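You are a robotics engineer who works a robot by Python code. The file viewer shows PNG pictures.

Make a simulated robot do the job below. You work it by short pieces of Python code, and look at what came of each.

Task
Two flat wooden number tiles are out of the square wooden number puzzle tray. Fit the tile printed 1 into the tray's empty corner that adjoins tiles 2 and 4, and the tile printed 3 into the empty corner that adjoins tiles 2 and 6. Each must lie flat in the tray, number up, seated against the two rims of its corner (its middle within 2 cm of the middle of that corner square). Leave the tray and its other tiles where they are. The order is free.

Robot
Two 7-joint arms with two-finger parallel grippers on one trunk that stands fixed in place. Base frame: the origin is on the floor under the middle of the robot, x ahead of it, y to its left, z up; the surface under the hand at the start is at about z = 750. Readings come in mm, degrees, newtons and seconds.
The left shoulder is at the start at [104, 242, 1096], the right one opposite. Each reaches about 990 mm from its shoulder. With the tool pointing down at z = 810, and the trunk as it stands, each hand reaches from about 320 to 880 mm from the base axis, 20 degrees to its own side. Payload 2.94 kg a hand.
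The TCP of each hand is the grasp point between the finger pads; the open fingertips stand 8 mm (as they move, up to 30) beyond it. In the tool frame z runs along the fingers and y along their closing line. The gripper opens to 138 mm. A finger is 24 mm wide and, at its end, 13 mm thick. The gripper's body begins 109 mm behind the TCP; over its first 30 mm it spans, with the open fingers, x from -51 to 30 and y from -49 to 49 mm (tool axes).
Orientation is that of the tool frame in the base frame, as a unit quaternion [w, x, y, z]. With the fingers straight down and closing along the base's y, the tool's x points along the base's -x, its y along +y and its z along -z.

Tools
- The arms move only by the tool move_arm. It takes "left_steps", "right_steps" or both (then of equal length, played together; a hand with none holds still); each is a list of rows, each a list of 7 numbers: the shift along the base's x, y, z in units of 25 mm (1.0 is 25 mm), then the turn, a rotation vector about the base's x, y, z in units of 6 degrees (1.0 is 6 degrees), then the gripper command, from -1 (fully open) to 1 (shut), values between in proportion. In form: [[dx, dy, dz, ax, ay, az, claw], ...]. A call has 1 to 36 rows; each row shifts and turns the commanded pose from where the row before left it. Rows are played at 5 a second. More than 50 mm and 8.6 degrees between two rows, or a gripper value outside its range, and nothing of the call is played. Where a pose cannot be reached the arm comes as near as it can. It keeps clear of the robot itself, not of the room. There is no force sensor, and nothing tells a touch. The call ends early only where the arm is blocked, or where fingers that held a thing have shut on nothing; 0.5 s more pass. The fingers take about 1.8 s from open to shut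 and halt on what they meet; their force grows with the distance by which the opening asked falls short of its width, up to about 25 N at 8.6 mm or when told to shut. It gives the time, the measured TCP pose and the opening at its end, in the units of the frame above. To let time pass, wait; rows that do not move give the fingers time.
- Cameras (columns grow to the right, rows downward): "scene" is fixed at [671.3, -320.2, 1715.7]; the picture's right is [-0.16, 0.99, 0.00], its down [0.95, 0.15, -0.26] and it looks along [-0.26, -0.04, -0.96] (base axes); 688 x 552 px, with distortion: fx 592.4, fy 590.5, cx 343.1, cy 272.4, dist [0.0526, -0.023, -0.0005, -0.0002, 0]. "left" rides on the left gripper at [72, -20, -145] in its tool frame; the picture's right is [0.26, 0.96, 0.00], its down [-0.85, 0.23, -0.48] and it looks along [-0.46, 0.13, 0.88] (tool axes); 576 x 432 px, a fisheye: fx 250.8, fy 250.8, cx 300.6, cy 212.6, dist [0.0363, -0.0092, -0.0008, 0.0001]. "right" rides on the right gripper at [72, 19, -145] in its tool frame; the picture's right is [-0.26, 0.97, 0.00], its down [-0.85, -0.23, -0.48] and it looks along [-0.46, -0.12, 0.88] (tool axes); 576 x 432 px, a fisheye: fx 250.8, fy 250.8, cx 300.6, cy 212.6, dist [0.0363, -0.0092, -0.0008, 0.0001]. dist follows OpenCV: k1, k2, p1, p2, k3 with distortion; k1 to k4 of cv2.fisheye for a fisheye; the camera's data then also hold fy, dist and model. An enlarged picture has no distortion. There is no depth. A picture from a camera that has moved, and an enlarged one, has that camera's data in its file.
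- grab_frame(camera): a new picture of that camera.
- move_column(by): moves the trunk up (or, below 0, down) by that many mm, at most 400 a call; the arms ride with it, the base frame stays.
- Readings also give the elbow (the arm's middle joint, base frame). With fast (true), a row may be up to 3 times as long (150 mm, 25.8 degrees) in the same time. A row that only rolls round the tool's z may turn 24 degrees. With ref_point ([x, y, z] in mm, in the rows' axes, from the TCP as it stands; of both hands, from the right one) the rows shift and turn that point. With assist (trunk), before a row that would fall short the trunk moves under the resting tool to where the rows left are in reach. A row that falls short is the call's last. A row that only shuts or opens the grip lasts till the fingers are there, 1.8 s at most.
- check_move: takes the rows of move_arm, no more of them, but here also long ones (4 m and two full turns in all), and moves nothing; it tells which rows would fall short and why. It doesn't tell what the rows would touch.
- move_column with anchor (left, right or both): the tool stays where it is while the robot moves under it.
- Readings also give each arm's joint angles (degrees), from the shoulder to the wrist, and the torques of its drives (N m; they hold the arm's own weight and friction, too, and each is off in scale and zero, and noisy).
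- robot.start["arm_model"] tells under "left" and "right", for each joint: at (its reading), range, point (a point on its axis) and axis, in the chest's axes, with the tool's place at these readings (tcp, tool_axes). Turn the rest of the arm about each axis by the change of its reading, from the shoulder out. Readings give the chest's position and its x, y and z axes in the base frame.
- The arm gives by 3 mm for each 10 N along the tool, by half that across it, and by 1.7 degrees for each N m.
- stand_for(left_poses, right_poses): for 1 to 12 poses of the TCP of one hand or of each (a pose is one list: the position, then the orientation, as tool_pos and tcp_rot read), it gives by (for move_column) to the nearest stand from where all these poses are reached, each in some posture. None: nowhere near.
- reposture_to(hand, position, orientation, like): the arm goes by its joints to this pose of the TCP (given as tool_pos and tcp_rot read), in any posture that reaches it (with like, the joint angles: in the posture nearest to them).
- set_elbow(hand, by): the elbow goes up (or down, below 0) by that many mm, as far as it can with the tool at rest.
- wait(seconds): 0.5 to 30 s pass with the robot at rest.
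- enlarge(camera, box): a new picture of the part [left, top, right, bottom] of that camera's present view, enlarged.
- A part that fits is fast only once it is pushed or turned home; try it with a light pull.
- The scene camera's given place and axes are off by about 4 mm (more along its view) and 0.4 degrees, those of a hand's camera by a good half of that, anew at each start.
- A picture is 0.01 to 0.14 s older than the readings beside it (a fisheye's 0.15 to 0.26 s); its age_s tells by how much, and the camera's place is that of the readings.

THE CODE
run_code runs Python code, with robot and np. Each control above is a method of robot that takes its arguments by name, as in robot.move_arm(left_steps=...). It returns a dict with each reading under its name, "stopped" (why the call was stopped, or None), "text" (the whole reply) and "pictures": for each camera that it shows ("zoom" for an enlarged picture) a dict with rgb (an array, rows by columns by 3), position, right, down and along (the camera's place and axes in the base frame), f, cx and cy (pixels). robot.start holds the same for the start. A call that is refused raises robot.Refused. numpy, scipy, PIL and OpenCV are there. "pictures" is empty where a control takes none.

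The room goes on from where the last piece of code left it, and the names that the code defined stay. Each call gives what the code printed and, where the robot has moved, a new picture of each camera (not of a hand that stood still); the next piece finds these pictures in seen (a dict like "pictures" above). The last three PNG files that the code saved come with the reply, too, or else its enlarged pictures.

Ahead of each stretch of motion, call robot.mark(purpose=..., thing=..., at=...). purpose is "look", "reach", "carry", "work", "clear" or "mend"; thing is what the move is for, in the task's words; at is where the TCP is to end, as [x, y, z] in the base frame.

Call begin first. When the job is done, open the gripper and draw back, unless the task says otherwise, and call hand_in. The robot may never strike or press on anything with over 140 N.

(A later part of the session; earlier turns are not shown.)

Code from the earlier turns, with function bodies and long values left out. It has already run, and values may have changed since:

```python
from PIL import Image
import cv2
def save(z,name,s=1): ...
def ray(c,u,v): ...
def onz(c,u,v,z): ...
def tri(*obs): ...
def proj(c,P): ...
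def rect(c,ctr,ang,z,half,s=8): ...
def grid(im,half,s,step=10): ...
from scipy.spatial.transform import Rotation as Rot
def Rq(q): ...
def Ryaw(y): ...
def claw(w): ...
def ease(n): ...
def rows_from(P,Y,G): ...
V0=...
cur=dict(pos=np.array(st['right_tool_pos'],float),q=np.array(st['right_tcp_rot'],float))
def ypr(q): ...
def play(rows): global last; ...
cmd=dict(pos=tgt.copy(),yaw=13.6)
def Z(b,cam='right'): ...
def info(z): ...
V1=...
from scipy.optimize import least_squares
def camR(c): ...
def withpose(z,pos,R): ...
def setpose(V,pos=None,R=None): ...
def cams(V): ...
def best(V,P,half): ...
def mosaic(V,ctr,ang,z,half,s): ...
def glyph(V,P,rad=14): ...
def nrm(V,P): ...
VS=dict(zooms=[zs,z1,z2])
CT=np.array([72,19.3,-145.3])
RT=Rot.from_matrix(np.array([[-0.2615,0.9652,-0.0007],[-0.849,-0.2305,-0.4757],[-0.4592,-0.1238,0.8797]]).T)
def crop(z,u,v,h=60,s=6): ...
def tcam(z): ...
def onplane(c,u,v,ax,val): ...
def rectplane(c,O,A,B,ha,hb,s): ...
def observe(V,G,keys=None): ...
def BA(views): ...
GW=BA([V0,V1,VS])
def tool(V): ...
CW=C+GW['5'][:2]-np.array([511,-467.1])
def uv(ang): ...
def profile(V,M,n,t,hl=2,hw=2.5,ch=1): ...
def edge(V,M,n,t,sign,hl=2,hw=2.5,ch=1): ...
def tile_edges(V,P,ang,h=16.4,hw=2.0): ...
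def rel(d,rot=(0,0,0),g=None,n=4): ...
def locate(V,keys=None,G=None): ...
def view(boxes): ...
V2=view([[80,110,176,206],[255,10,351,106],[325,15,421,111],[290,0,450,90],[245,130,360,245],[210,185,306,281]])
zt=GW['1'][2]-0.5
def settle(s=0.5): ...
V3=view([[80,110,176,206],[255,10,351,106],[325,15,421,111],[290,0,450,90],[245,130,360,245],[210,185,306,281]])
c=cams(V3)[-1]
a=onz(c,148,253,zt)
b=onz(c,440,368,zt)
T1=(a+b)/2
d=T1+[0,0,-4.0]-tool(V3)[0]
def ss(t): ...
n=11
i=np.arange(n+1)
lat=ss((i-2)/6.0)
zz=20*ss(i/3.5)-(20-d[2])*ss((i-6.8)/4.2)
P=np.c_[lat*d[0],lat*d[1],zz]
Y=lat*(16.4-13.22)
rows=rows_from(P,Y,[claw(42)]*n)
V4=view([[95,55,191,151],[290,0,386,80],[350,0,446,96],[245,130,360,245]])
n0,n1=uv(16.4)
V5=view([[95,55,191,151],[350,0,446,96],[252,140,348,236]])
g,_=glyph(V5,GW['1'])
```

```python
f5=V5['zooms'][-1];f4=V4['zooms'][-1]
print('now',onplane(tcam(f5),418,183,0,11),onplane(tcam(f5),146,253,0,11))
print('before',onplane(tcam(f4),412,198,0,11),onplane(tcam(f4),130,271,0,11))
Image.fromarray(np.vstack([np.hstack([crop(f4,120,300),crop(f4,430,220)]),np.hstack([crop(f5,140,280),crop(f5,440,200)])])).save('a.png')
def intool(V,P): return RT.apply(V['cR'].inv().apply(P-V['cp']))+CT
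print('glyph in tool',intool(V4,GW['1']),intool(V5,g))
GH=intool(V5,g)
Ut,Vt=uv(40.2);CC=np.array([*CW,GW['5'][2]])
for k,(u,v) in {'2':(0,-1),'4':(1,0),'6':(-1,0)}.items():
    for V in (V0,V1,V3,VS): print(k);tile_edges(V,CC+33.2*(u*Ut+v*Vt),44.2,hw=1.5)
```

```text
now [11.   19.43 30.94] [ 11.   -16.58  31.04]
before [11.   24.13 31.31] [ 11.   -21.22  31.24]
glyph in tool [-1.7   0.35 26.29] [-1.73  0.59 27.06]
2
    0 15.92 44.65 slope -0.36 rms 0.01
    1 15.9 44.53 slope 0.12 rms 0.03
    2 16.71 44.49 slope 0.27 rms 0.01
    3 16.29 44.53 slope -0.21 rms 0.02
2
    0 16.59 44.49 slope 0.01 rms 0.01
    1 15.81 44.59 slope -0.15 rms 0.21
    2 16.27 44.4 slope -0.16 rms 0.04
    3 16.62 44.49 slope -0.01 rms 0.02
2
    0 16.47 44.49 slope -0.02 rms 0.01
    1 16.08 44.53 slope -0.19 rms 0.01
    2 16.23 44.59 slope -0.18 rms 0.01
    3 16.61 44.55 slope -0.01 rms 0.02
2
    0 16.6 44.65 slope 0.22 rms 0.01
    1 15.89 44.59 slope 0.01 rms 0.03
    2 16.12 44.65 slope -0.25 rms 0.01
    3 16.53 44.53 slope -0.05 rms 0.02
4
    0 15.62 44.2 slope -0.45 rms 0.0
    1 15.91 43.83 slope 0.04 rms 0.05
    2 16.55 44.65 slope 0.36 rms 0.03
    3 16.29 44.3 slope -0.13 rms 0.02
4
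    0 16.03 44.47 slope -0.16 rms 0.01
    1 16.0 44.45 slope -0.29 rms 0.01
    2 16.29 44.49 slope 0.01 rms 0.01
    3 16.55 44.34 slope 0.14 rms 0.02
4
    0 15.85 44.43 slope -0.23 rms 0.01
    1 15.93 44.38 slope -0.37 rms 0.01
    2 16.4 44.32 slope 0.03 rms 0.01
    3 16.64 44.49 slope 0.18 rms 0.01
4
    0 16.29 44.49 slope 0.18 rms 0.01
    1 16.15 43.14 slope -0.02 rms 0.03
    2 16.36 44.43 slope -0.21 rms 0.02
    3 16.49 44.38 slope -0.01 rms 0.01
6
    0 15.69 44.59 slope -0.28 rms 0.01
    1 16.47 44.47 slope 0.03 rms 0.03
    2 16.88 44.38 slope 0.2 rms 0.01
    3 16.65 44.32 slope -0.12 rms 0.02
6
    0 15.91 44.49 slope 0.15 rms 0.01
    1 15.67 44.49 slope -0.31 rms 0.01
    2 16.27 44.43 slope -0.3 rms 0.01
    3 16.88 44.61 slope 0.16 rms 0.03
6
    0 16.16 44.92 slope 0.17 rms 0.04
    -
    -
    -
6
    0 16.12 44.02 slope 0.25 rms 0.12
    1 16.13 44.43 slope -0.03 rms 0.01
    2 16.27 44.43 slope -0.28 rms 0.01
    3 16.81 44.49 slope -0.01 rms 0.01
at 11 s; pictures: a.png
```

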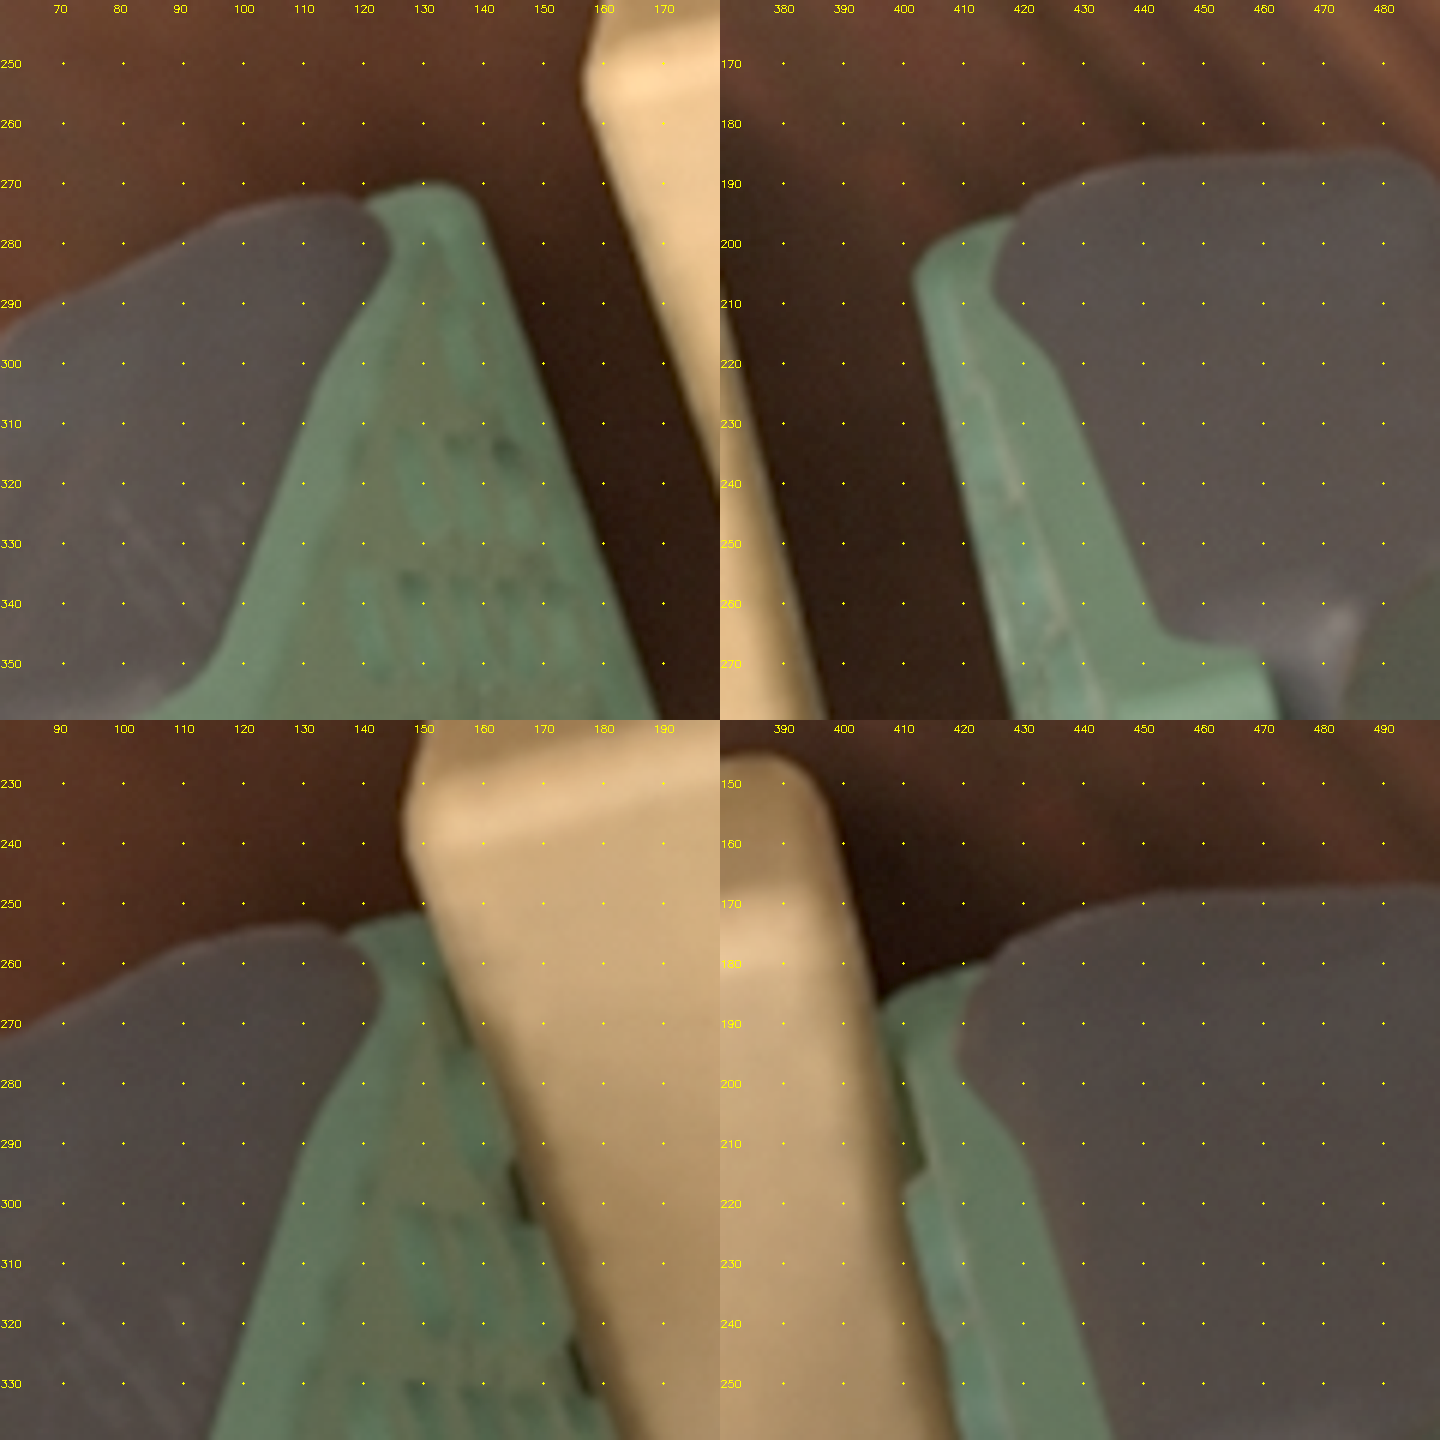

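```python
K1=CC+33.83*Ut-34.0*Vt; ANG=42.35
n0,n1=uv(16.54);T1=g-0.25*n0+0.68*n1
dyaw=(ANG-180)-16.54
Rz=Rot.from_euler('z',dyaw,degrees=True)
ax=tool(V5)[0]
d=K1-Rz.apply((T1-ax)*[1,1,0])-ax; d[2]=(K1[2]+10.2+4.5)-T1[2];print(K1,d,dyaw)
def trap(n,a):
    w=np.minimum(1,np.minimum((np.arange(n)+0.5)/a,(n-np.arange(n)-0.5)/a));return np.r_[0,np.cumsum(w)]/w.sum()
n=23;i=np.arange(n+1)
yw=np.r_[0,0,trap(21,2.5)]*dyaw
lat=ss((i-2)/19.0);zz=32*ss(i/5)-(32-d[2])*ss((i-16)/7)
P=np.c_[lat*d[0],lat*d[1],zz];rows=rows_from(P,yw,[claw(27.5)]*n)
print(np.abs(np.diff(yw)).max())
print(robot.check_move(right_steps=rows+[[0,0,-0.5,0,0,0,claw(27.5)]]+[[0,0,0,0,0,-0.5,claw(27.5)]]*6)['text'])
```

```text
[ 556.03 -472.37  764.29] [-109.26   62.61   19.78] -154.19
8.289784946236566
every row is in reach
at 11 s; pictures: scene
```

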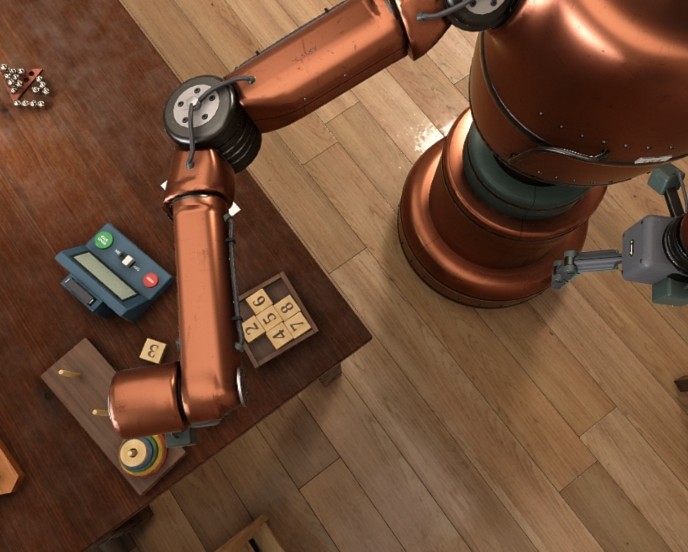

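```python
robot.mark(purpose='carry',thing='tile 1',at=(cmd['pos']+d-[0,0,10.5]).round(1).tolist())
r=play(rows);cmd['pos']+=d
settle()
ff=robot.grab_frame(camera='right')
```

```text
t 15.7 stopped None pos [ 554.9 -473.3  804. ] yaw,tilt [-137.91   -0.28   -0.23] q [0.003, 0.933, 0.359, 0.001] w 33.2
 joints [32.2, 69.0, -10.3, 111.4, 76.0, -107.7, 172.2] torq [16.23, 14.88, 11.74, 2.13, -0.69, -0.37, -0.17]
t 16.2 pos [ 555.  -473.3  803.8] yaw,tilt [-137.8    -0.39   -0.27] w 33.2 chest [59.8, -0.1, 1078.7] cmd [ 555.81 -474.02  803.48]
at 16 s; pictures: scene, right
```

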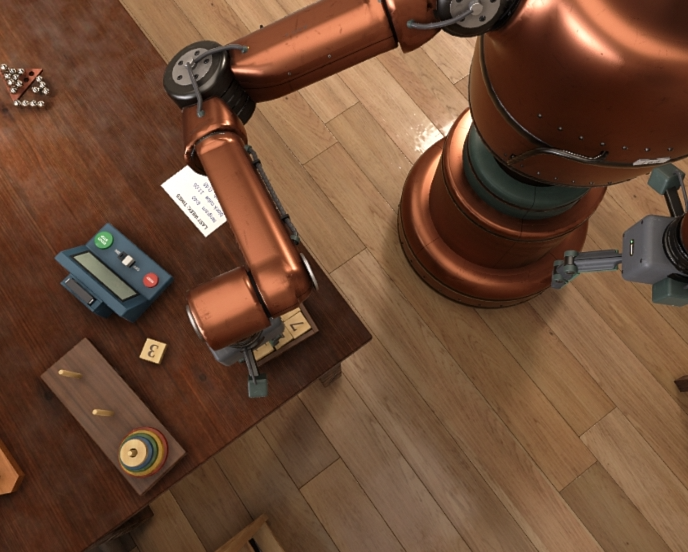

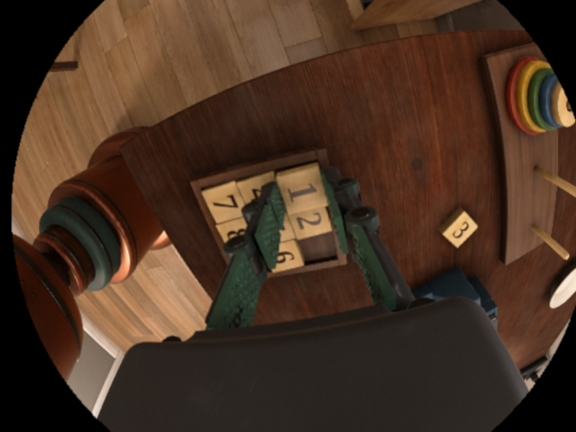

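```python
BX=[[412,180,508,276],[180,150,276,246],[255,190,351,286],[252,140,348,236]]
V6=view(BX)
locate(V6,keys='2673')
def fromtool(V,P): return V['cR'].apply(RT.inv().apply(P-CT))+V['cp']
def held(V,ang,off):
    p=fromtool(V,GH);g,ar=glyph(V,p);print('pred',p,'seen',g,ar,'in tool',intool(V,g));tile_edges(V,g,ang)
    n0,n1=uv(ang);T=g+off[0]*n0+off[1]*n1
    print('tile in tray uv',(T-CC)@Ut,(T-CC)@Vt,'top above others',T[2]-CC[2]);return T
T=held(V6,ANG-180,(-0.25,0.68))
def rimcheck(V,zr=-3.5):
    C3=CC+[0,0,zr]
    for k in range(4):
        n,t=uv(40.2+90*k);d=V['cp']-(C3+n*55)
        print('rim',k,round(d@n/d[2],2),'outer',np.array([edge(V,C3+n*58.6+t*x,n,t,-1,hl=3,hw=1.5)+58.6 for x in(-53,-35,-15,15,35,53)]))
rimcheck(V6);rimcheck(V1)
```

```text
fit [ 2.12 -0.    0.15] [ 0.09 -0.21 -0.14] {'2': 0.02, '7': 0.01, '3': 0.01} {'2': 121, '7': 92, '3': 110}
tip [ 557.22 -472.62  774.71] [-137.85    0.     -0.08]
pred [ 556.12 -472.65  778.45] seen [ 556.13 -472.61  778.45] 110.34 in tool [-1.7   0.56 27.06]
    0 15.84 -137.65 slope -0.52 rms 0.0
    1 16.22 -138.24 slope 0.01 rms 0.15
    2 16.92 -137.65 slope 0.33 rms 0.0
    3 14.86 -137.73 slope -0.2 rms 0.11
tile in tray uv 34.025846312590815 -34.92325836484722 top above others 14.161568146776176
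rim 0 0.28 outer [58.66 58.74 58.78 58.74 58.78 58.74]
rim 1 -0.55 outer [58.74 58.74 58.78   nan   nan   nan]
rim 2 -0.86 outer [  nan   nan 58.86 58.82 58.82 58.78]
rim 3 -0.02 outer [59.02 57.54 59.86 57.86 59.02 59.22]
rim 0 -0.17 outer [58.7  58.7  58.74 58.66 58.7  58.66]
rim 1 -0.47 outer [58.62 58.62 58.62 58.62   nan   nan]
rim 2 -0.34 outer [  nan   nan   nan 58.98 59.02 58.94]
rim 3 -0.04 outer [59.06 59.1  59.1  59.1  59.1  59.1 ]
at 16 s; pictures: 062_zoom.png, 063_zoom.png, 064_zoom.png
```

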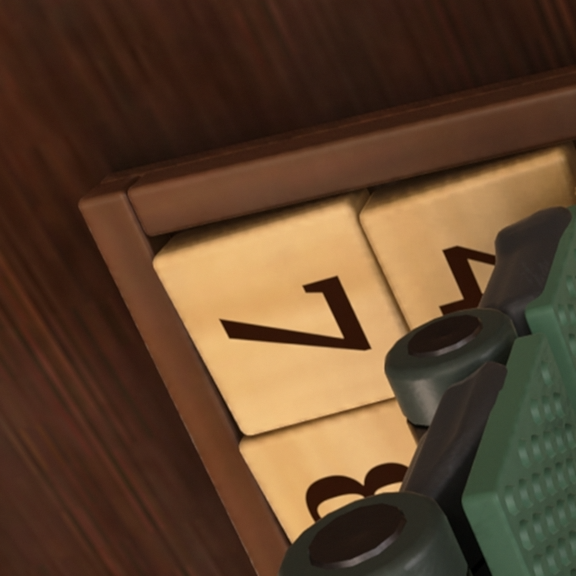

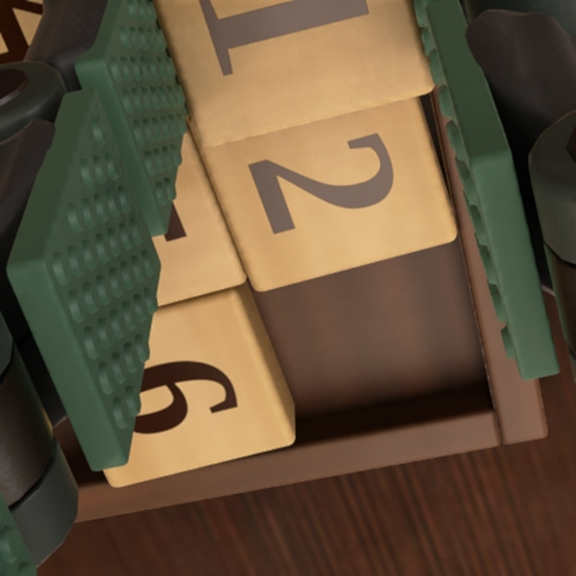

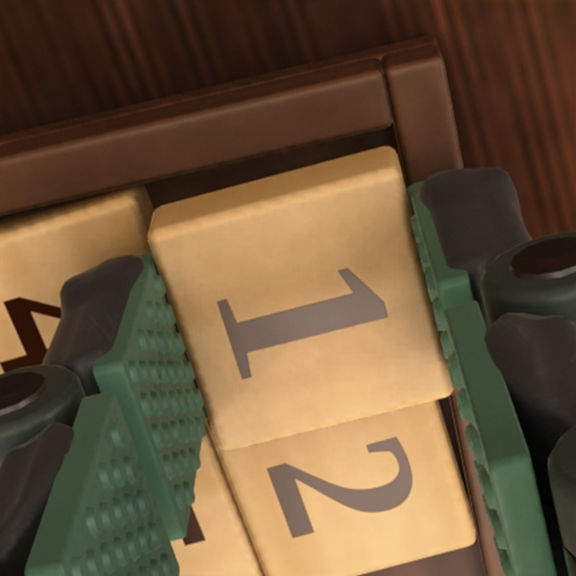

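```python
d=-0.12*Ut+0.85*Vt+np.array([0,0,-6.2])
rows=[[*((d*[a,a,0]+[0,0,b*d[2]])/25),0,0,0,claw(27.5)] for a,b in((0.7,0.25),(0.3,0.4),(0,0.35))]
r=play([[float(x) for x in q] for q in rows]);cmd['pos']+=d
settle()
V7=view(BX);locate(V7,keys='273');T=held(V7,ANG-180,(-0.25,0.68))
```

```text
t 17.4 stopped None pos [ 555.  -473.2  799.2] yaw,tilt [-137.8    -0.39   -0.27] q [0.004, 0.933, 0.36, 0.001] w 33.2
 joints [31.7, 69.6, -11.4, 111.5, 75.9, -106.1, 172.3] torq [15.49, 15.88, 12.37, 2.49, -0.67, -0.06, -0.16]
t 17.9 pos [ 554.9 -473.3  799.2] yaw,tilt [-137.8    -0.39   -0.27] w 33.2 chest [60.0, -1.1, 1079.9] cmd [ 555.17 -473.45  797.28]
fit [1.01 1.04 1.06] [ 0.2  -0.03 -0.08] {'2': 0.2, '7': 0.14, '3': 0.06} {'2': 120, '7': 91, '3': 111}
tip [ 555.67 -472.64  768.15] [-137.74   -0.14   -0.31]
pred [ 554.55 -472.67  771.88] seen [ 554.57 -472.65  771.88] 110.09 in tool [-1.71  0.59 27.06]
    0 15.84 -137.65 slope -0.52 rms 0.0
    1 16.2 -138.08 slope 0.01 rms 0.16
    2 16.92 -137.65 slope 0.33 rms 0.0
    3 14.87 -137.63 slope -0.2 rms 0.09
tile in tray uv 32.81405994268212 -33.94390522692884 top above others 7.592120431728176
at 18 s; pictures: scene, right, 068_zoom.png, 069_zoom.png, 070_zoom.png
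```

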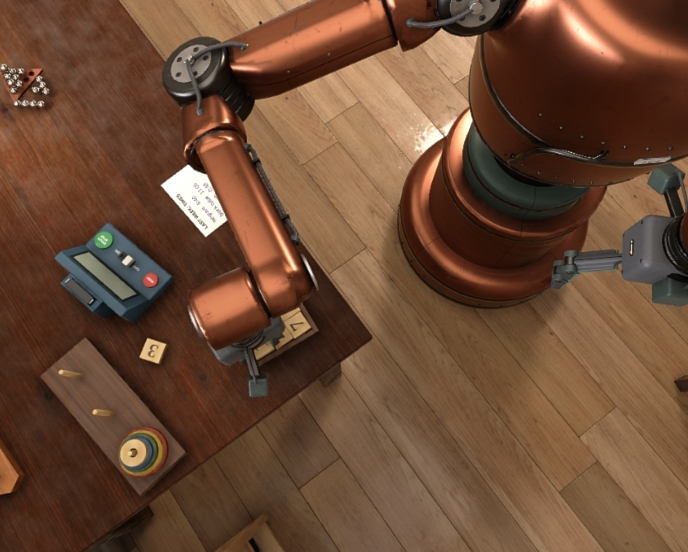

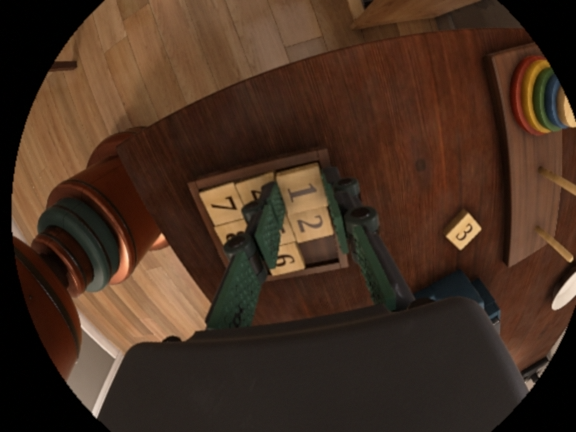

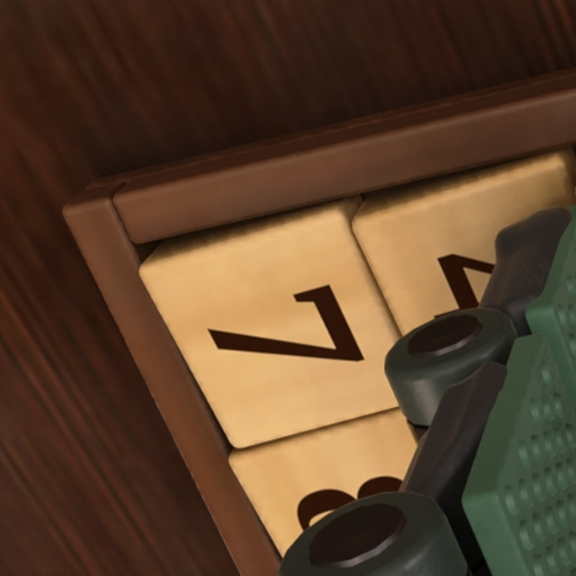

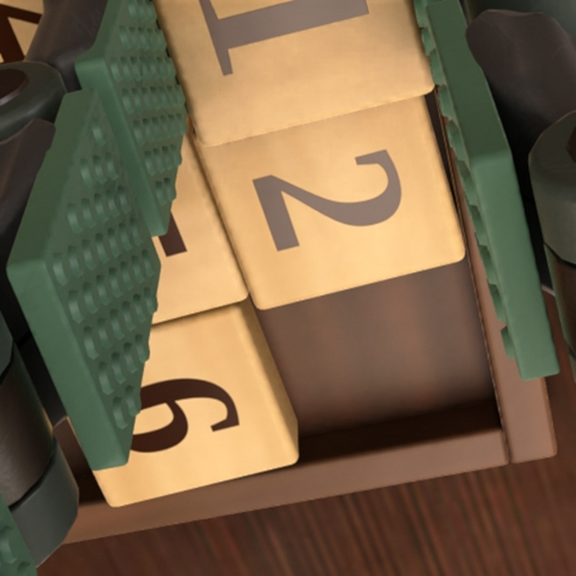

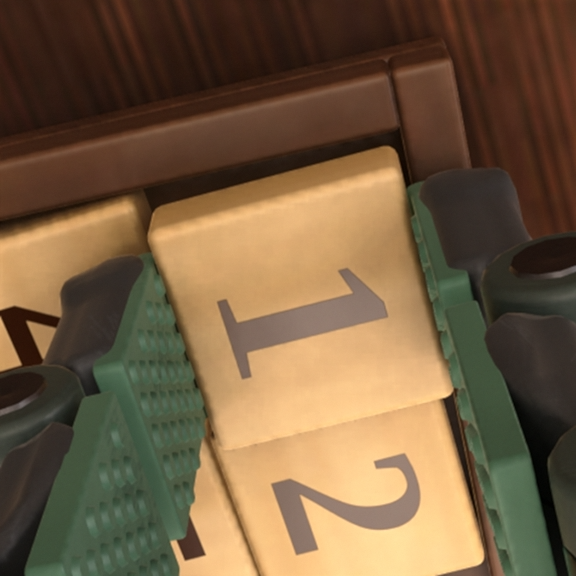

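```python
RIM={0:58.74,1:58.72,2:58.85,3:59.08}
def locate2(V,keys,rims=None):
    z=V['zooms'][0];p0=z['position']+camR(z).apply([-1.0,0,-0.3]);Rr=camR(z)*Rot.from_rotvec(np.radians([0.07,-0.09,-0.12]))
    if 'cp' not in V: locate(V,keys)
    C3=CC+[0,0,-3.5]
    for it in range(2):
        observe(V,GW,keys);E=[]
        for k in range(4):
            n,t=uv(40.2+90*k)
            for x in (rims or {}).get(k,(-53,-35,-15,15,35,53)):
                M=C3+n*RIM[k]+t*x;e=edge(V,M,n,t,-1,hl=3,hw=1.2)
                if not np.isnan(e): E.append((k,x,n,nrm(V,M+n*e)))
        def res(x):
            R=Rr*Rot.from_rotvec(x[3:]);p=p0+x[:3];r=[x[:3]/1.5,x[3:]/np.radians(0.15)]
            for k,o in V['obs'].items():
                q=R.inv().apply(GW[k]-p);r.append((q-o*np.linalg.norm(q))/0.04)
            for k,_,n,o in E:
                dd=R.apply(o);Q=p+dd*(C3[2]-p[2])/dd[2];r.append([((Q-C3)@n-RIM[k])/0.08])
            return np.concatenate(r)
        x0=np.r_[V['cp']-p0,(Rr.inv()*V['cR']).as_rotvec()]
        s=least_squares(res,x0,x_scale='jac',loss='cauchy',f_scale=2.0);setpose(V,p0+s.x[:3],Rr*Rot.from_rotvec(s.x[3:]))
    m=3*len(V['obs'])
    print('fit2',s.x[:3],np.degrees(s.x[3:]),np.linalg.norm(s.fun[6:6+m].reshape(-1,3),axis=1)*0.04,[(k,x,round(float(e)*0.08,2)) for (k,x,_,_),e in zip(E,s.fun[6+m:])])
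    print('tip',*tool(V)[:2])
for V in (V6,V7):
    locate2(V,'73',{3:(45,53),2:(-15,15,35,53)});T=held(V,ANG-180,(-0.25,0.68));g2=glyph(V,GW['2'])[0]-GW['2'];print('tile2 moved',g2@Ut,g2@Vt)
```

```text
fit2 [ 2.18  0.49 -0.2 ] [-0.02 -0.13 -0.14] [0.   0.01] [(0, -53, -0.39), (0, -35, 0.01), (0, -15, 0.05), (0, 15, 0.01), (0, 35, 0.01), (0, 53, -0.04), (1, -53, -0.04), (1, -35, 0.0), (1, -15, 0.04), (2, -15, 0.02), (2, 15, 0.01), (2, 35, -0.03), (2, 53, -0.07), (3, 45, 0.01), (3, 53, -0.03)]
tip [ 557.12 -472.53  774.5 ] [-137.8    -0.11   -0.02]
pred [ 556.03 -472.55  778.24] seen [ 556.03 -472.52  778.24] 110.41 in tool [-1.7   0.57 27.06]
    0 15.86 -137.53 slope -0.52 rms 0.01
    1 16.22 -138.24 slope 0.01 rms 0.15
    2 16.93 -137.65 slope 0.33 rms 0.01
    3 14.86 -137.73 slope -0.2 rms 0.11
tile in tray uv 34.01596452488065 -34.78751922938418 top above others 13.946415617336129
tile2 moved 0.05359102653499025 0.08934242995017817
fit2 [2.04 0.85 0.96] [-0.06 -0.18 -0.12] [0.01 0.01] [(0, -53, -0.37), (0, -35, 0.03), (0, -15, -0.41), (0, 15, 0.03), (0, 35, 0.03), (0, 53, -0.01), (1, -53, -0.05), (1, -35, -0.01), (1, -15, 0.03), (2, -15, 0.04), (2, 15, 0.0), (2, 35, -0.04), (2, 53, -0.08), (3, 45, -0.01), (3, 53, -0.01)]
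tip [ 555.76 -472.71  768.37] [-137.78   -0.12   -0.01]
pred [ 554.67 -472.74  772.11] seen [ 554.69 -472.72  772.11] 110.27000000000001 in tool [-1.7   0.59 27.06]
    0 15.87 -137.55 slope -0.52 rms 0.01
    1 16.19 -138.14 slope 0.01 rms 0.16
    2 16.93 -137.59 slope 0.33 rms 0.02
    3 14.87 -137.69 slope -0.2 rms 0.1
tile in tray uv 32.860247706623674 -34.079166220596385 top above others 7.823431445590813
tile2 moved -0.4171788588794739 0.039788067976854836
at 18 s; pictures: none, as the robot has not moved
```

```python
d=0.6*Ut+0.1*Vt+np.array([0,0,-3.6])
rows=[[*((d*[a,a,0]+[0,0,b*d[2]])/25),0,0,0,claw(27.5)] for a,b in((0.5,0.35),(0.3,0.4),(0.2,0.25))]
r=play([[float(x) for x in q] for q in rows]);cmd['pos']+=d
settle()
V8=view(BX);locate2(V8,'73',{3:(45,53),2:(-15,15,35,53)});T=held(V8,ANG-180,(-0.25,0.68));g2=glyph(V8,GW['2'])[0]-GW['2'];print('tile2 moved',g2@Ut,g2@Vt)
```

```text
t 18.6 stopped None pos [ 554.8 -471.6  795.9] yaw,tilt [-137.8    -0.39   -0.27] q [0.004, 0.933, 0.36, 0.001] w 33.2
 joints [31.6, 69.4, -11.6, 111.4, 75.7, -105.9, 172.3] torq [15.5, 14.3, 12.06, 1.48, -0.69, -0.03, -0.17]
t 19.1 pos [ 555.  -471.7  795.8] yaw,tilt [-137.8    -0.32   -0.12] w 33.2 chest [59.9, -1.0, 1079.9] cmd [ 555.57 -472.98  793.68]
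fit [ 1.21  1.4  -0.02] [ 0.06 -0.01 -0.09] {'7': 0.0, '3': 0.0} {'7': 92, '3': 111}
tip [ 555.99 -471.83  765.82] [-137.72   -0.05   -0.05]
fit2 [1.6  1.18 0.06] [ 0.01 -0.1  -0.1 ] [0.01 0.01] [(0, -53, -0.04), (0, -35, 0.0), (0, -15, -0.44), (0, 15, 0.04), (0, 35, 0.04), (0, 53, -0.0), (1, -53, -0.05), (1, -35, -0.01), (1, -15, 0.03), (2, -15, 0.05), (2, 15, 0.01), (2, 35, -0.03), (2, 53, -0.07), (3, 45, -0.01), (3, 53, -0.01)]
tip [ 556.1  -471.87  765.96] [-137.75   -0.01    0.04]
pred [ 555.01 -471.91  769.7 ] seen [ 555.03 -471.88  769.7 ] 110.4 in tool [-1.7   0.59 27.06]
    0 15.85 -137.55 slope -0.52 rms 0.01
    1 16.23 -137.67 slope 0.01 rms 0.2
    2 16.95 -137.55 slope 0.33 rms 0.01
    3 14.89 -137.63 slope -0.2 rms 0.1
tile in tray uv 33.659290198785214 -33.66009659017408 top above others 5.412981987950275
tile2 moved -0.4651645471749259 0.025414581186230484
at 19 s; pictures: scene, 075_zoom.png, 076_zoom.png, 077_zoom.png
```

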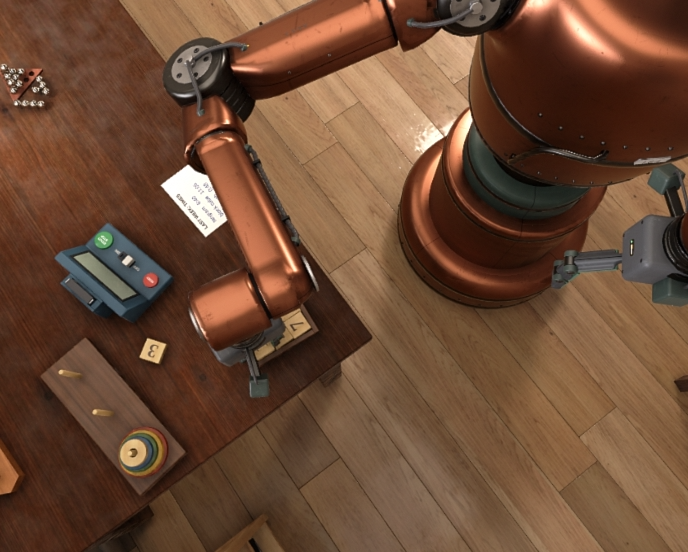

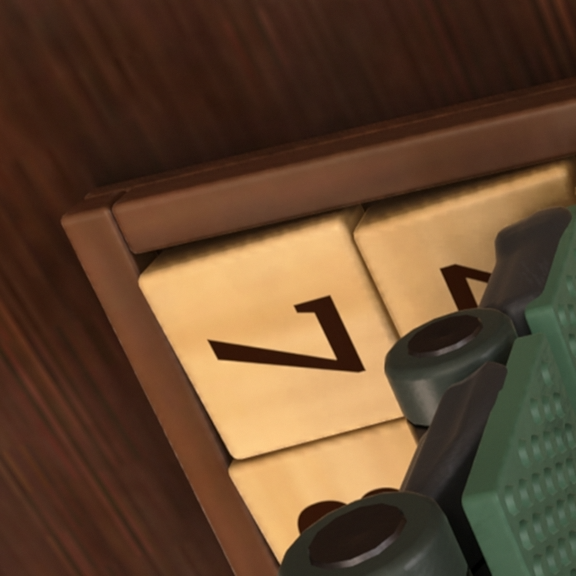

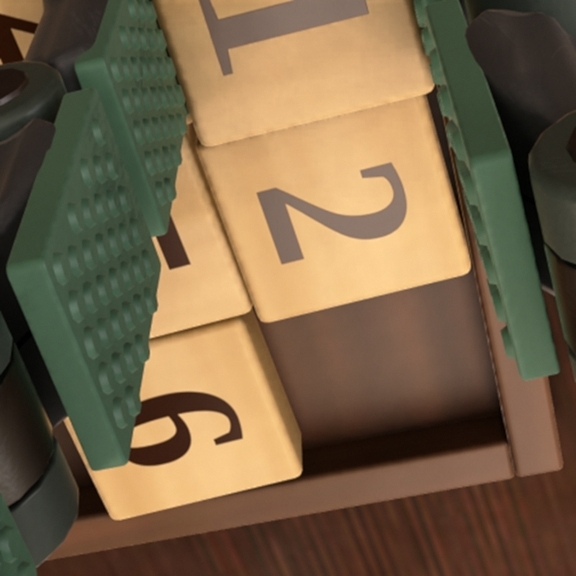

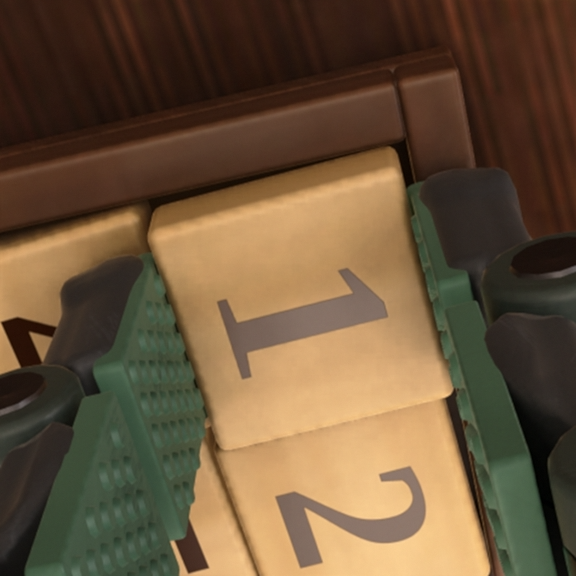

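```python
robot.mark(purpose='clear',thing='tile 1',at=cmd['pos'].round(1).tolist())
r=play([[0,0,0,0,0,0,claw(42)]])
settle()
V9=view(BX);locate2(V9,'73',{3:(53,),2:(-15,15,35,53)})
for k in '2':
    g2=glyph(V9,GW[k])[0]-GW[k];print('tile moved',k,g2@Ut,g2@Vt)
g,ar=glyph(V9,K1);print(g,ar);tile_edges(V9,g,ANG-180)
n0,n1=uv(ANG-180);T=g-0.25*n0+0.68*n1;print((T-CC)@Ut,(T-CC)@Vt)
```

```text
t 19.9 stopped None pos [ 555.4 -473.1  795.6] yaw,tilt [-137.8    -0.32   -0.12] q [0.003, 0.933, 0.36, 0.0] w 41.8
 joints [31.7, 69.4, -11.6, 111.2, 75.8, -105.9, 172.1] torq [15.03, 13.91, 11.22, 2.02, -0.47, -0.22, -0.13]
t 20.4 pos [ 555.3 -473.   795.6] yaw,tilt [-137.8    -0.21   -0.08] w 41.8 chest [60.0, -1.1, 1079.9] cmd [ 555.57 -472.98  793.68]
fit [ 1.19  0.6  -0.9 ] [ 0.06 -0.   -0.05] {'3': 0.0} {'3': 110}
tip [ 556.3  -472.98  765.03] [-137.77   -0.02   -0.04]
fit2 [ 1.81  1.34 -0.09] [-0.04 -0.09 -0.09] [0.01] [(0, -53, -0.32), (0, -35, -0.4), (0, -15, -0.36), (0, 15, 0.08), (0, 35, 0.08), (0, 53, -0.0), (1, -53, -0.05), (1, -35, 0.02), (1, -15, 0.04), (2, -15, 0.05), (2, 15, 0.01), (2, 35, -0.04), (2, 53, -0.08), (3, 53, -0.03)]
tip [ 556.49 -472.12  765.98] [-137.77    0.01    0.1 ]
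tile moved 2 -0.42465099758421854 0.07555254397870127
[ 555.59 -472.09  764.29] 107.97999999999999
    0 15.83 -138.41 slope -0.51 rms 0.01
    1 17.15 -138.37 slope 0.01 rms 0.03
    2 16.91 -138.57 slope 0.32 rms 0.02
    3 15.41 -137.45 slope -0.2 rms 0.27
33.95108288320448 -34.17184530529419
at 20 s; pictures: scene, right, 082_zoom.png, 083_zoom.png, 084_zoom.png
```

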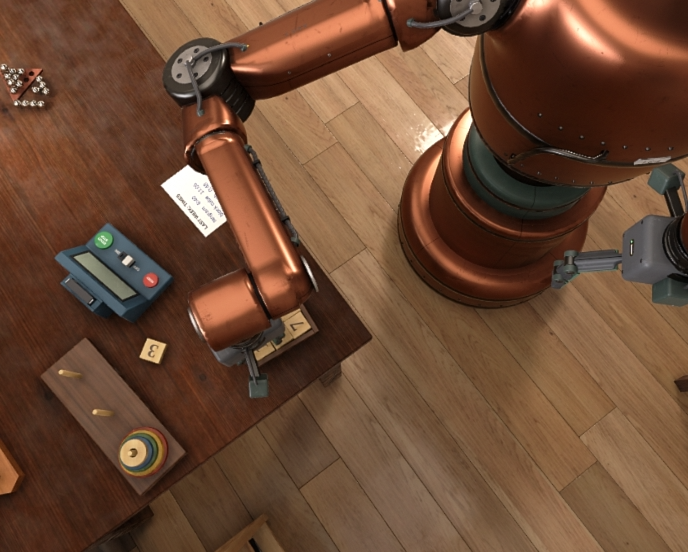

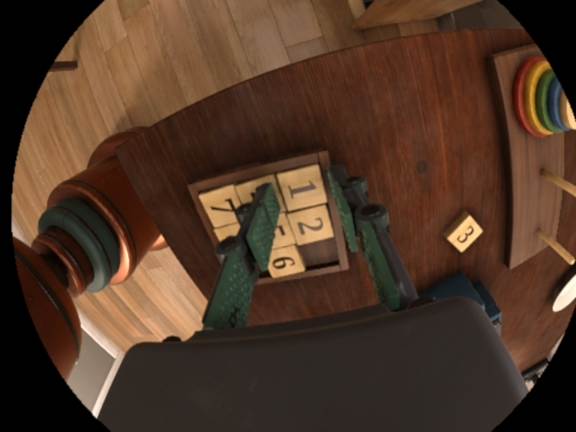

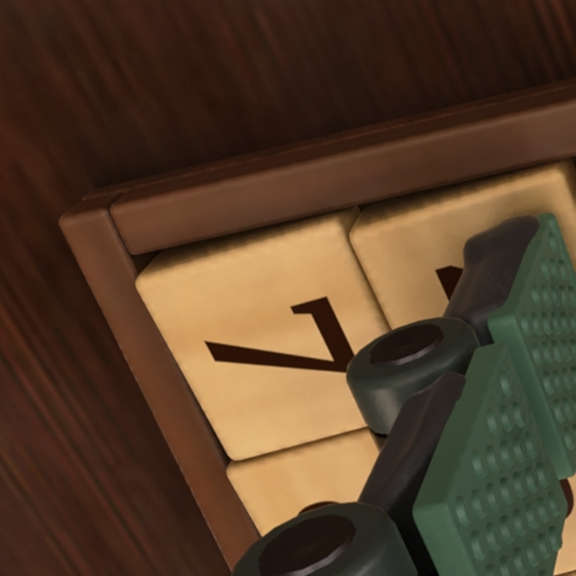

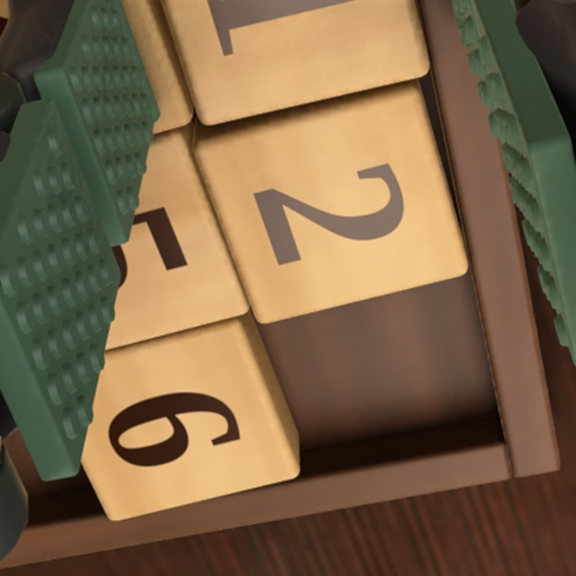

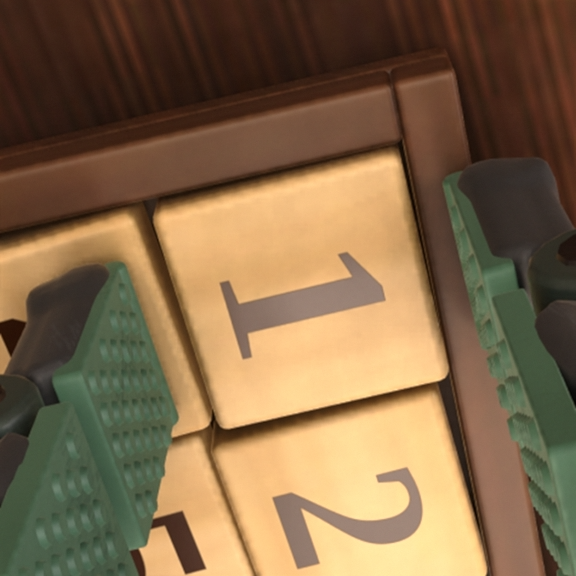

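```python
GW['1']=g.copy();GW['2']=GW['2']-0.45*Ut+0.03*Vt
n0,n1=uv(-8.7);T3=GW['3']-0.15*n0+1.1*n1;print(T3)
zs3=Z([70,250,230,420],'scene');VS3=dict(zooms=[zs3],cp=VS['cp'],cR=VS['cR']);print(glyph(VS3,GW['3']))
ims=[]
for V in (V0,VS3):
    im=mosaic(V,T3,-8.7,759,90,4)
    for s in (-1,1):
        cv2.rectangle(im,(int((90+s*22)*4),(90-12)*4),(int((90+s*35)*4),(90+12)*4),(0,255,0),1)
        cv2.rectangle(im,(int((90+s*22)*4),(90-15)*4),(int((90+s*50)*4),(90+15)*4),(255,255,0),1)
    ims.append(im)
Image.fromarray(np.hstack(ims)).save('a.png')
d=T3+[0,0,14]-tool(V9)[0];dyaw=-98.85+137.77;print(d,dyaw)
n=13;i=np.arange(n+1)
lat=ss((i-1.5)/10.5);zz=30*ss(i/4)-(30-d[2])*ss((i-8)/5)
rows=rows_from(np.c_[lat*d[0],lat*d[1],zz],lat*dyaw,[claw(42)]*n)
print(robot.check_move(right_steps=rows+[[0,0,-0.72,0,0,0,0],[0,0,1,0,0,0,0],[-83/25,127/25,0,0,0,-6.5,0],[0,0,-0.6,0,0,0,0]])['text'])
```

```text
[ 587.81 -643.15  759.2 ]
(array([ 587.77, -644.37,  759.2 ]), np.float64(114.8))
[  31.31 -171.03    7.23] 38.920000000000016
every row is in reach
at 20 s; pictures: scene, a.png
```

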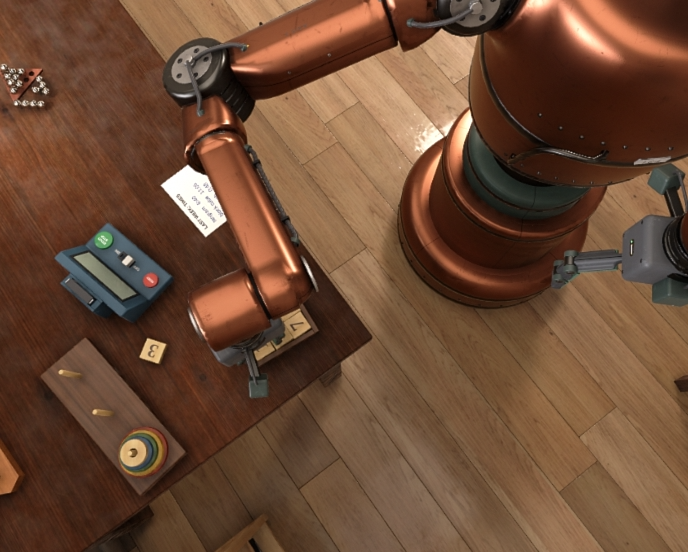

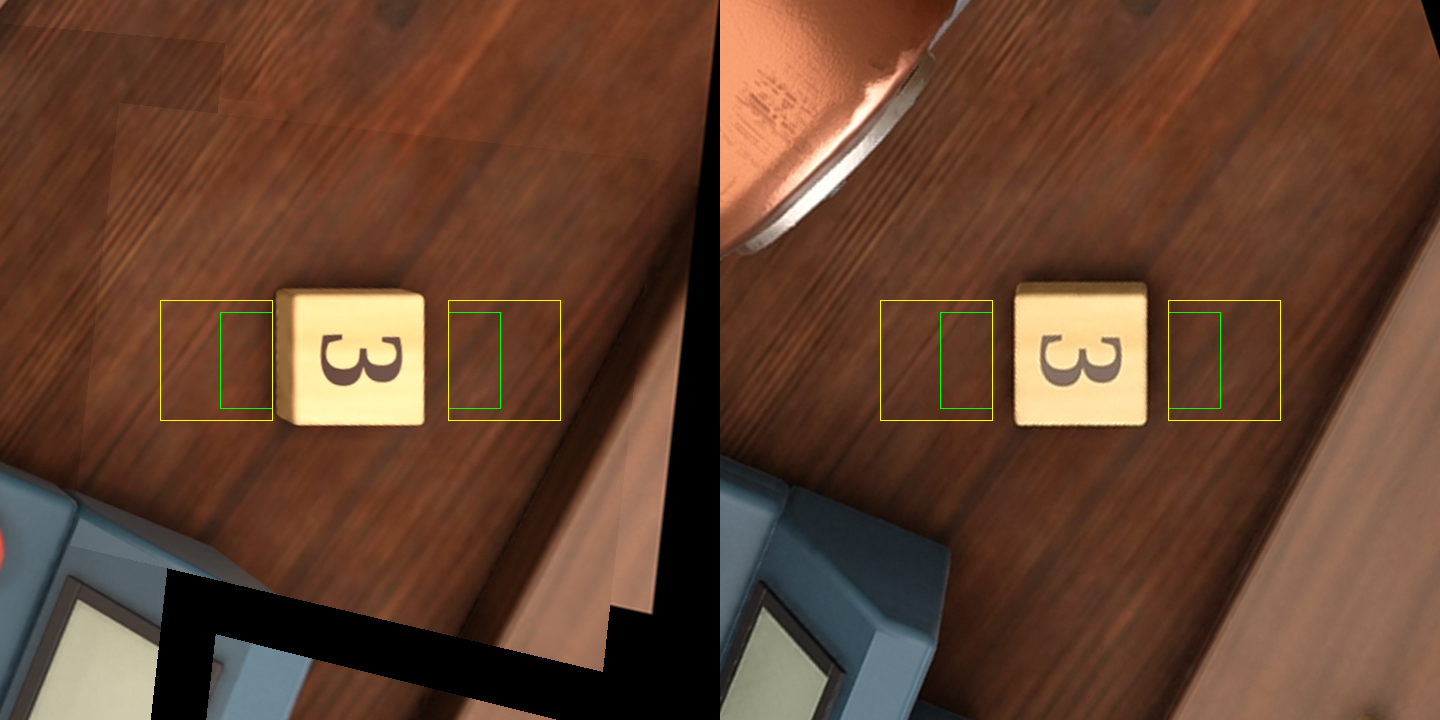

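```python
robot.mark(purpose='reach',thing='tile 3',at=(cmd['pos']+d-[0,0,18]).round(1).tolist())
r=play(rows);cmd['pos']+=d
settle()
ff=robot.grab_frame(camera='right')
```

```text
t 23.4 stopped None pos [ 587.7 -643.7  802.6] yaw,tilt [-98.92  -0.09  -0.07] q [0.001, 0.76, 0.65, 0.0] w 42.6
 joints [39.2, 77.5, -19.9, 81.7, 79.4, -96.8, 106.5] torq [16.43, 18.93, 12.58, 1.24, -0.76, -0.15, -0.12]
t 23.9 pos [ 585.9 -643.3  802.2] yaw,tilt [-98.92  -0.25  -0.06] w 42.6 chest [60.1, -1.2, 1079.7] cmd [ 586.88 -644.01  800.9 ]
at 24 s; pictures: scene, right
```

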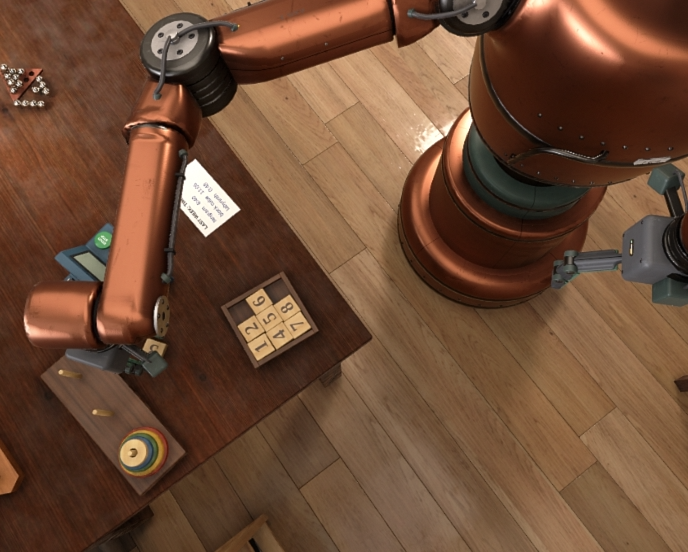

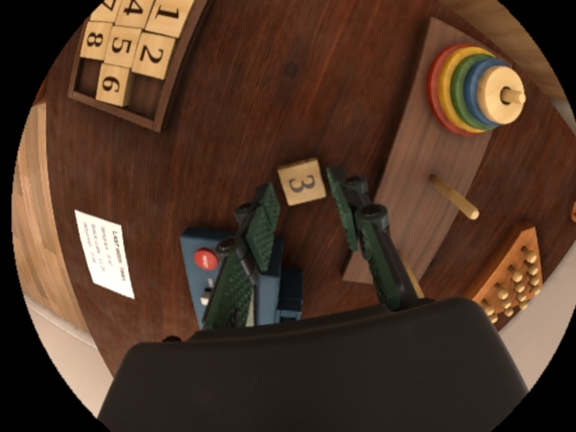

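```python
BX3=[[90,55,160,125],[105,20,190,95],[252,140,348,236]]
V10=view(BX3);locate(V10,keys='2563')
zs4=Z([212,268,328,372],'scene');VS4=dict(zooms=[zs4],cp=VS['cp'],cR=VS['cR'])
for k in '1245678':
    g=glyph(VS4,GW[k])[0];g0=glyph(VS,GW[k]) if k!='1' else (GW['1'],);e=g-g0[0];print(k,round(e@Ut,2),round(e@Vt,2))
for k,(u,v) in {'2':(0,-1),'6':(-1,0)}.items():
    print(k);tile_edges(VS4,CC+33.2*(u*Ut+v*Vt),44.2,hw=1.5)
Image.fromarray(grid(mosaic(VS4,CW,40.2,GW['5'][2],62,8),62,8)).save('b.png');save(V10['zooms'][-1],'a.png')
```

```text
fit [1.09 2.49 0.58] [-0.06  0.11 -0.06] {'2': 0.09, '5': 0.02, '6': 0.09, '3': 0.02} {'2': 113, '5': 112, '6': 138, '3': 124}
tip [ 588.44 -642.08  772.86] [-98.89  -0.25   0.02]
1 -0.11 -0.13
2 -0.56 -0.12
4 0.02 0.15
5 0.02 0.01
6 0.0 -0.03
7 -0.0 0.14
8 -0.0 -0.0
2
    0 15.96 43.5 slope 0.22 rms 0.01
    1 16.0 45.02 slope 0.01 rms 0.09
    2 16.69 43.69 slope -0.25 rms 0.01
    3 16.6 43.52 slope -0.05 rms 0.03
6
    0 16.08 44.38 slope 0.25 rms 0.16
    1 16.12 44.49 slope -0.03 rms 0.01
    2 16.24 44.47 slope -0.28 rms 0.02
    3 16.81 44.43 slope -0.01 rms 0.01
at 24 s; pictures: b.png, a.png
```

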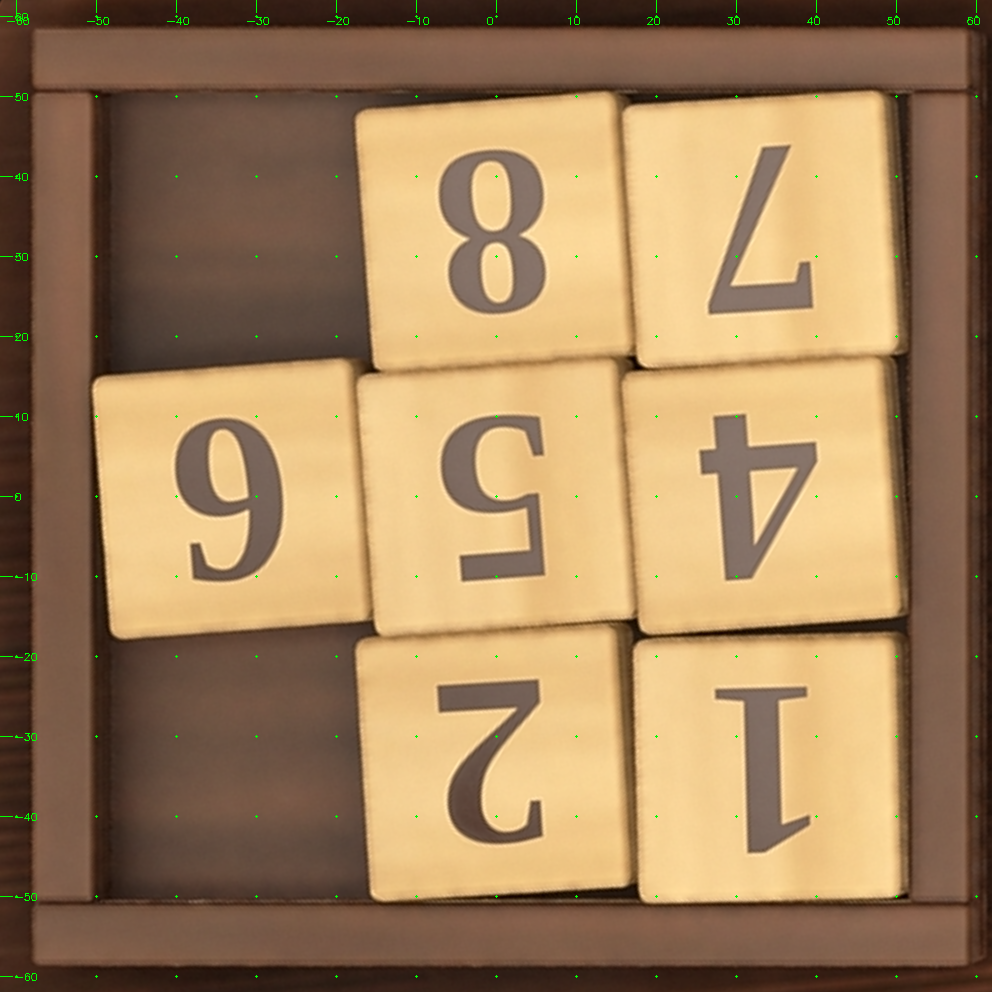

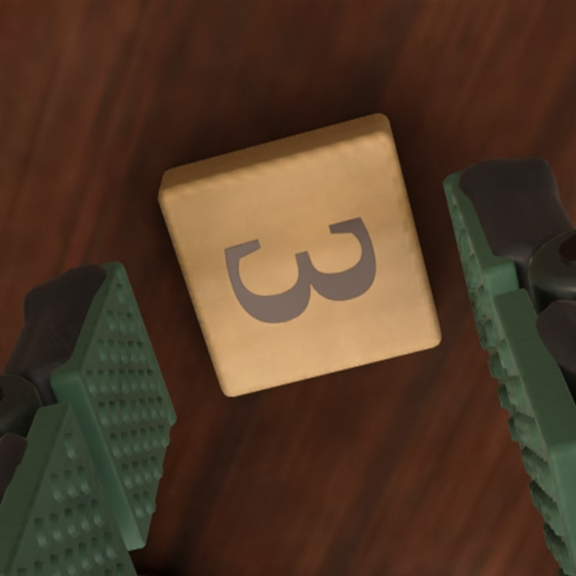

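```python
GW['2']=GW['2']-0.08*Ut-0.1*Vt;GW['4']=GW['4']+0.15*Vt;GW['7']=GW['7']+0.14*Vt
d=T3+[0,0,-4.4]-tool(V10)[0];print(d)
r=play(rel(d,(0.2,0,0),claw(42),4));cmd['pos']+=d
settle()
V11=view([[75,50,150,125],[90,15,180,95],[252,140,348,236]]);locate(V11,keys='2563');print(T3)
```

```text
[ -0.63  -1.07 -18.05]
t 25.1 stopped None pos [ 586.1 -643.5  784.2] yaw,tilt [-98.92  -0.09  -0.07] q [0.001, 0.76, 0.65, 0.0] w 42.6
 joints [38.0, 76.6, -20.3, 81.4, 78.6, -95.2, 106.3] torq [17.68, 18.5, 12.67, 1.21, -0.7, 0.01, -0.11]
t 25.6 pos [ 586.2 -643.5  784.4] yaw,tilt [-98.92  -0.25  -0.06] w 42.6 chest [60.1, -1.2, 1079.7] cmd [ 586.25 -645.09  782.85]
fit [1.45 1.47 0.58] [-0.04 -0.08 -0.07] {'2': 0.05, '5': 0.02, '6': 0.06, '3': 0.01} {'2': 113, '5': 112, '6': 139, '3': 124}
tip [ 588.07 -643.31  754.61] [-98.95  -0.03   0.07]
[ 587.81 -643.15  759.2 ]
at 26 s; pictures: scene, right, 099_zoom.png, 100_zoom.png, 101_zoom.png
```

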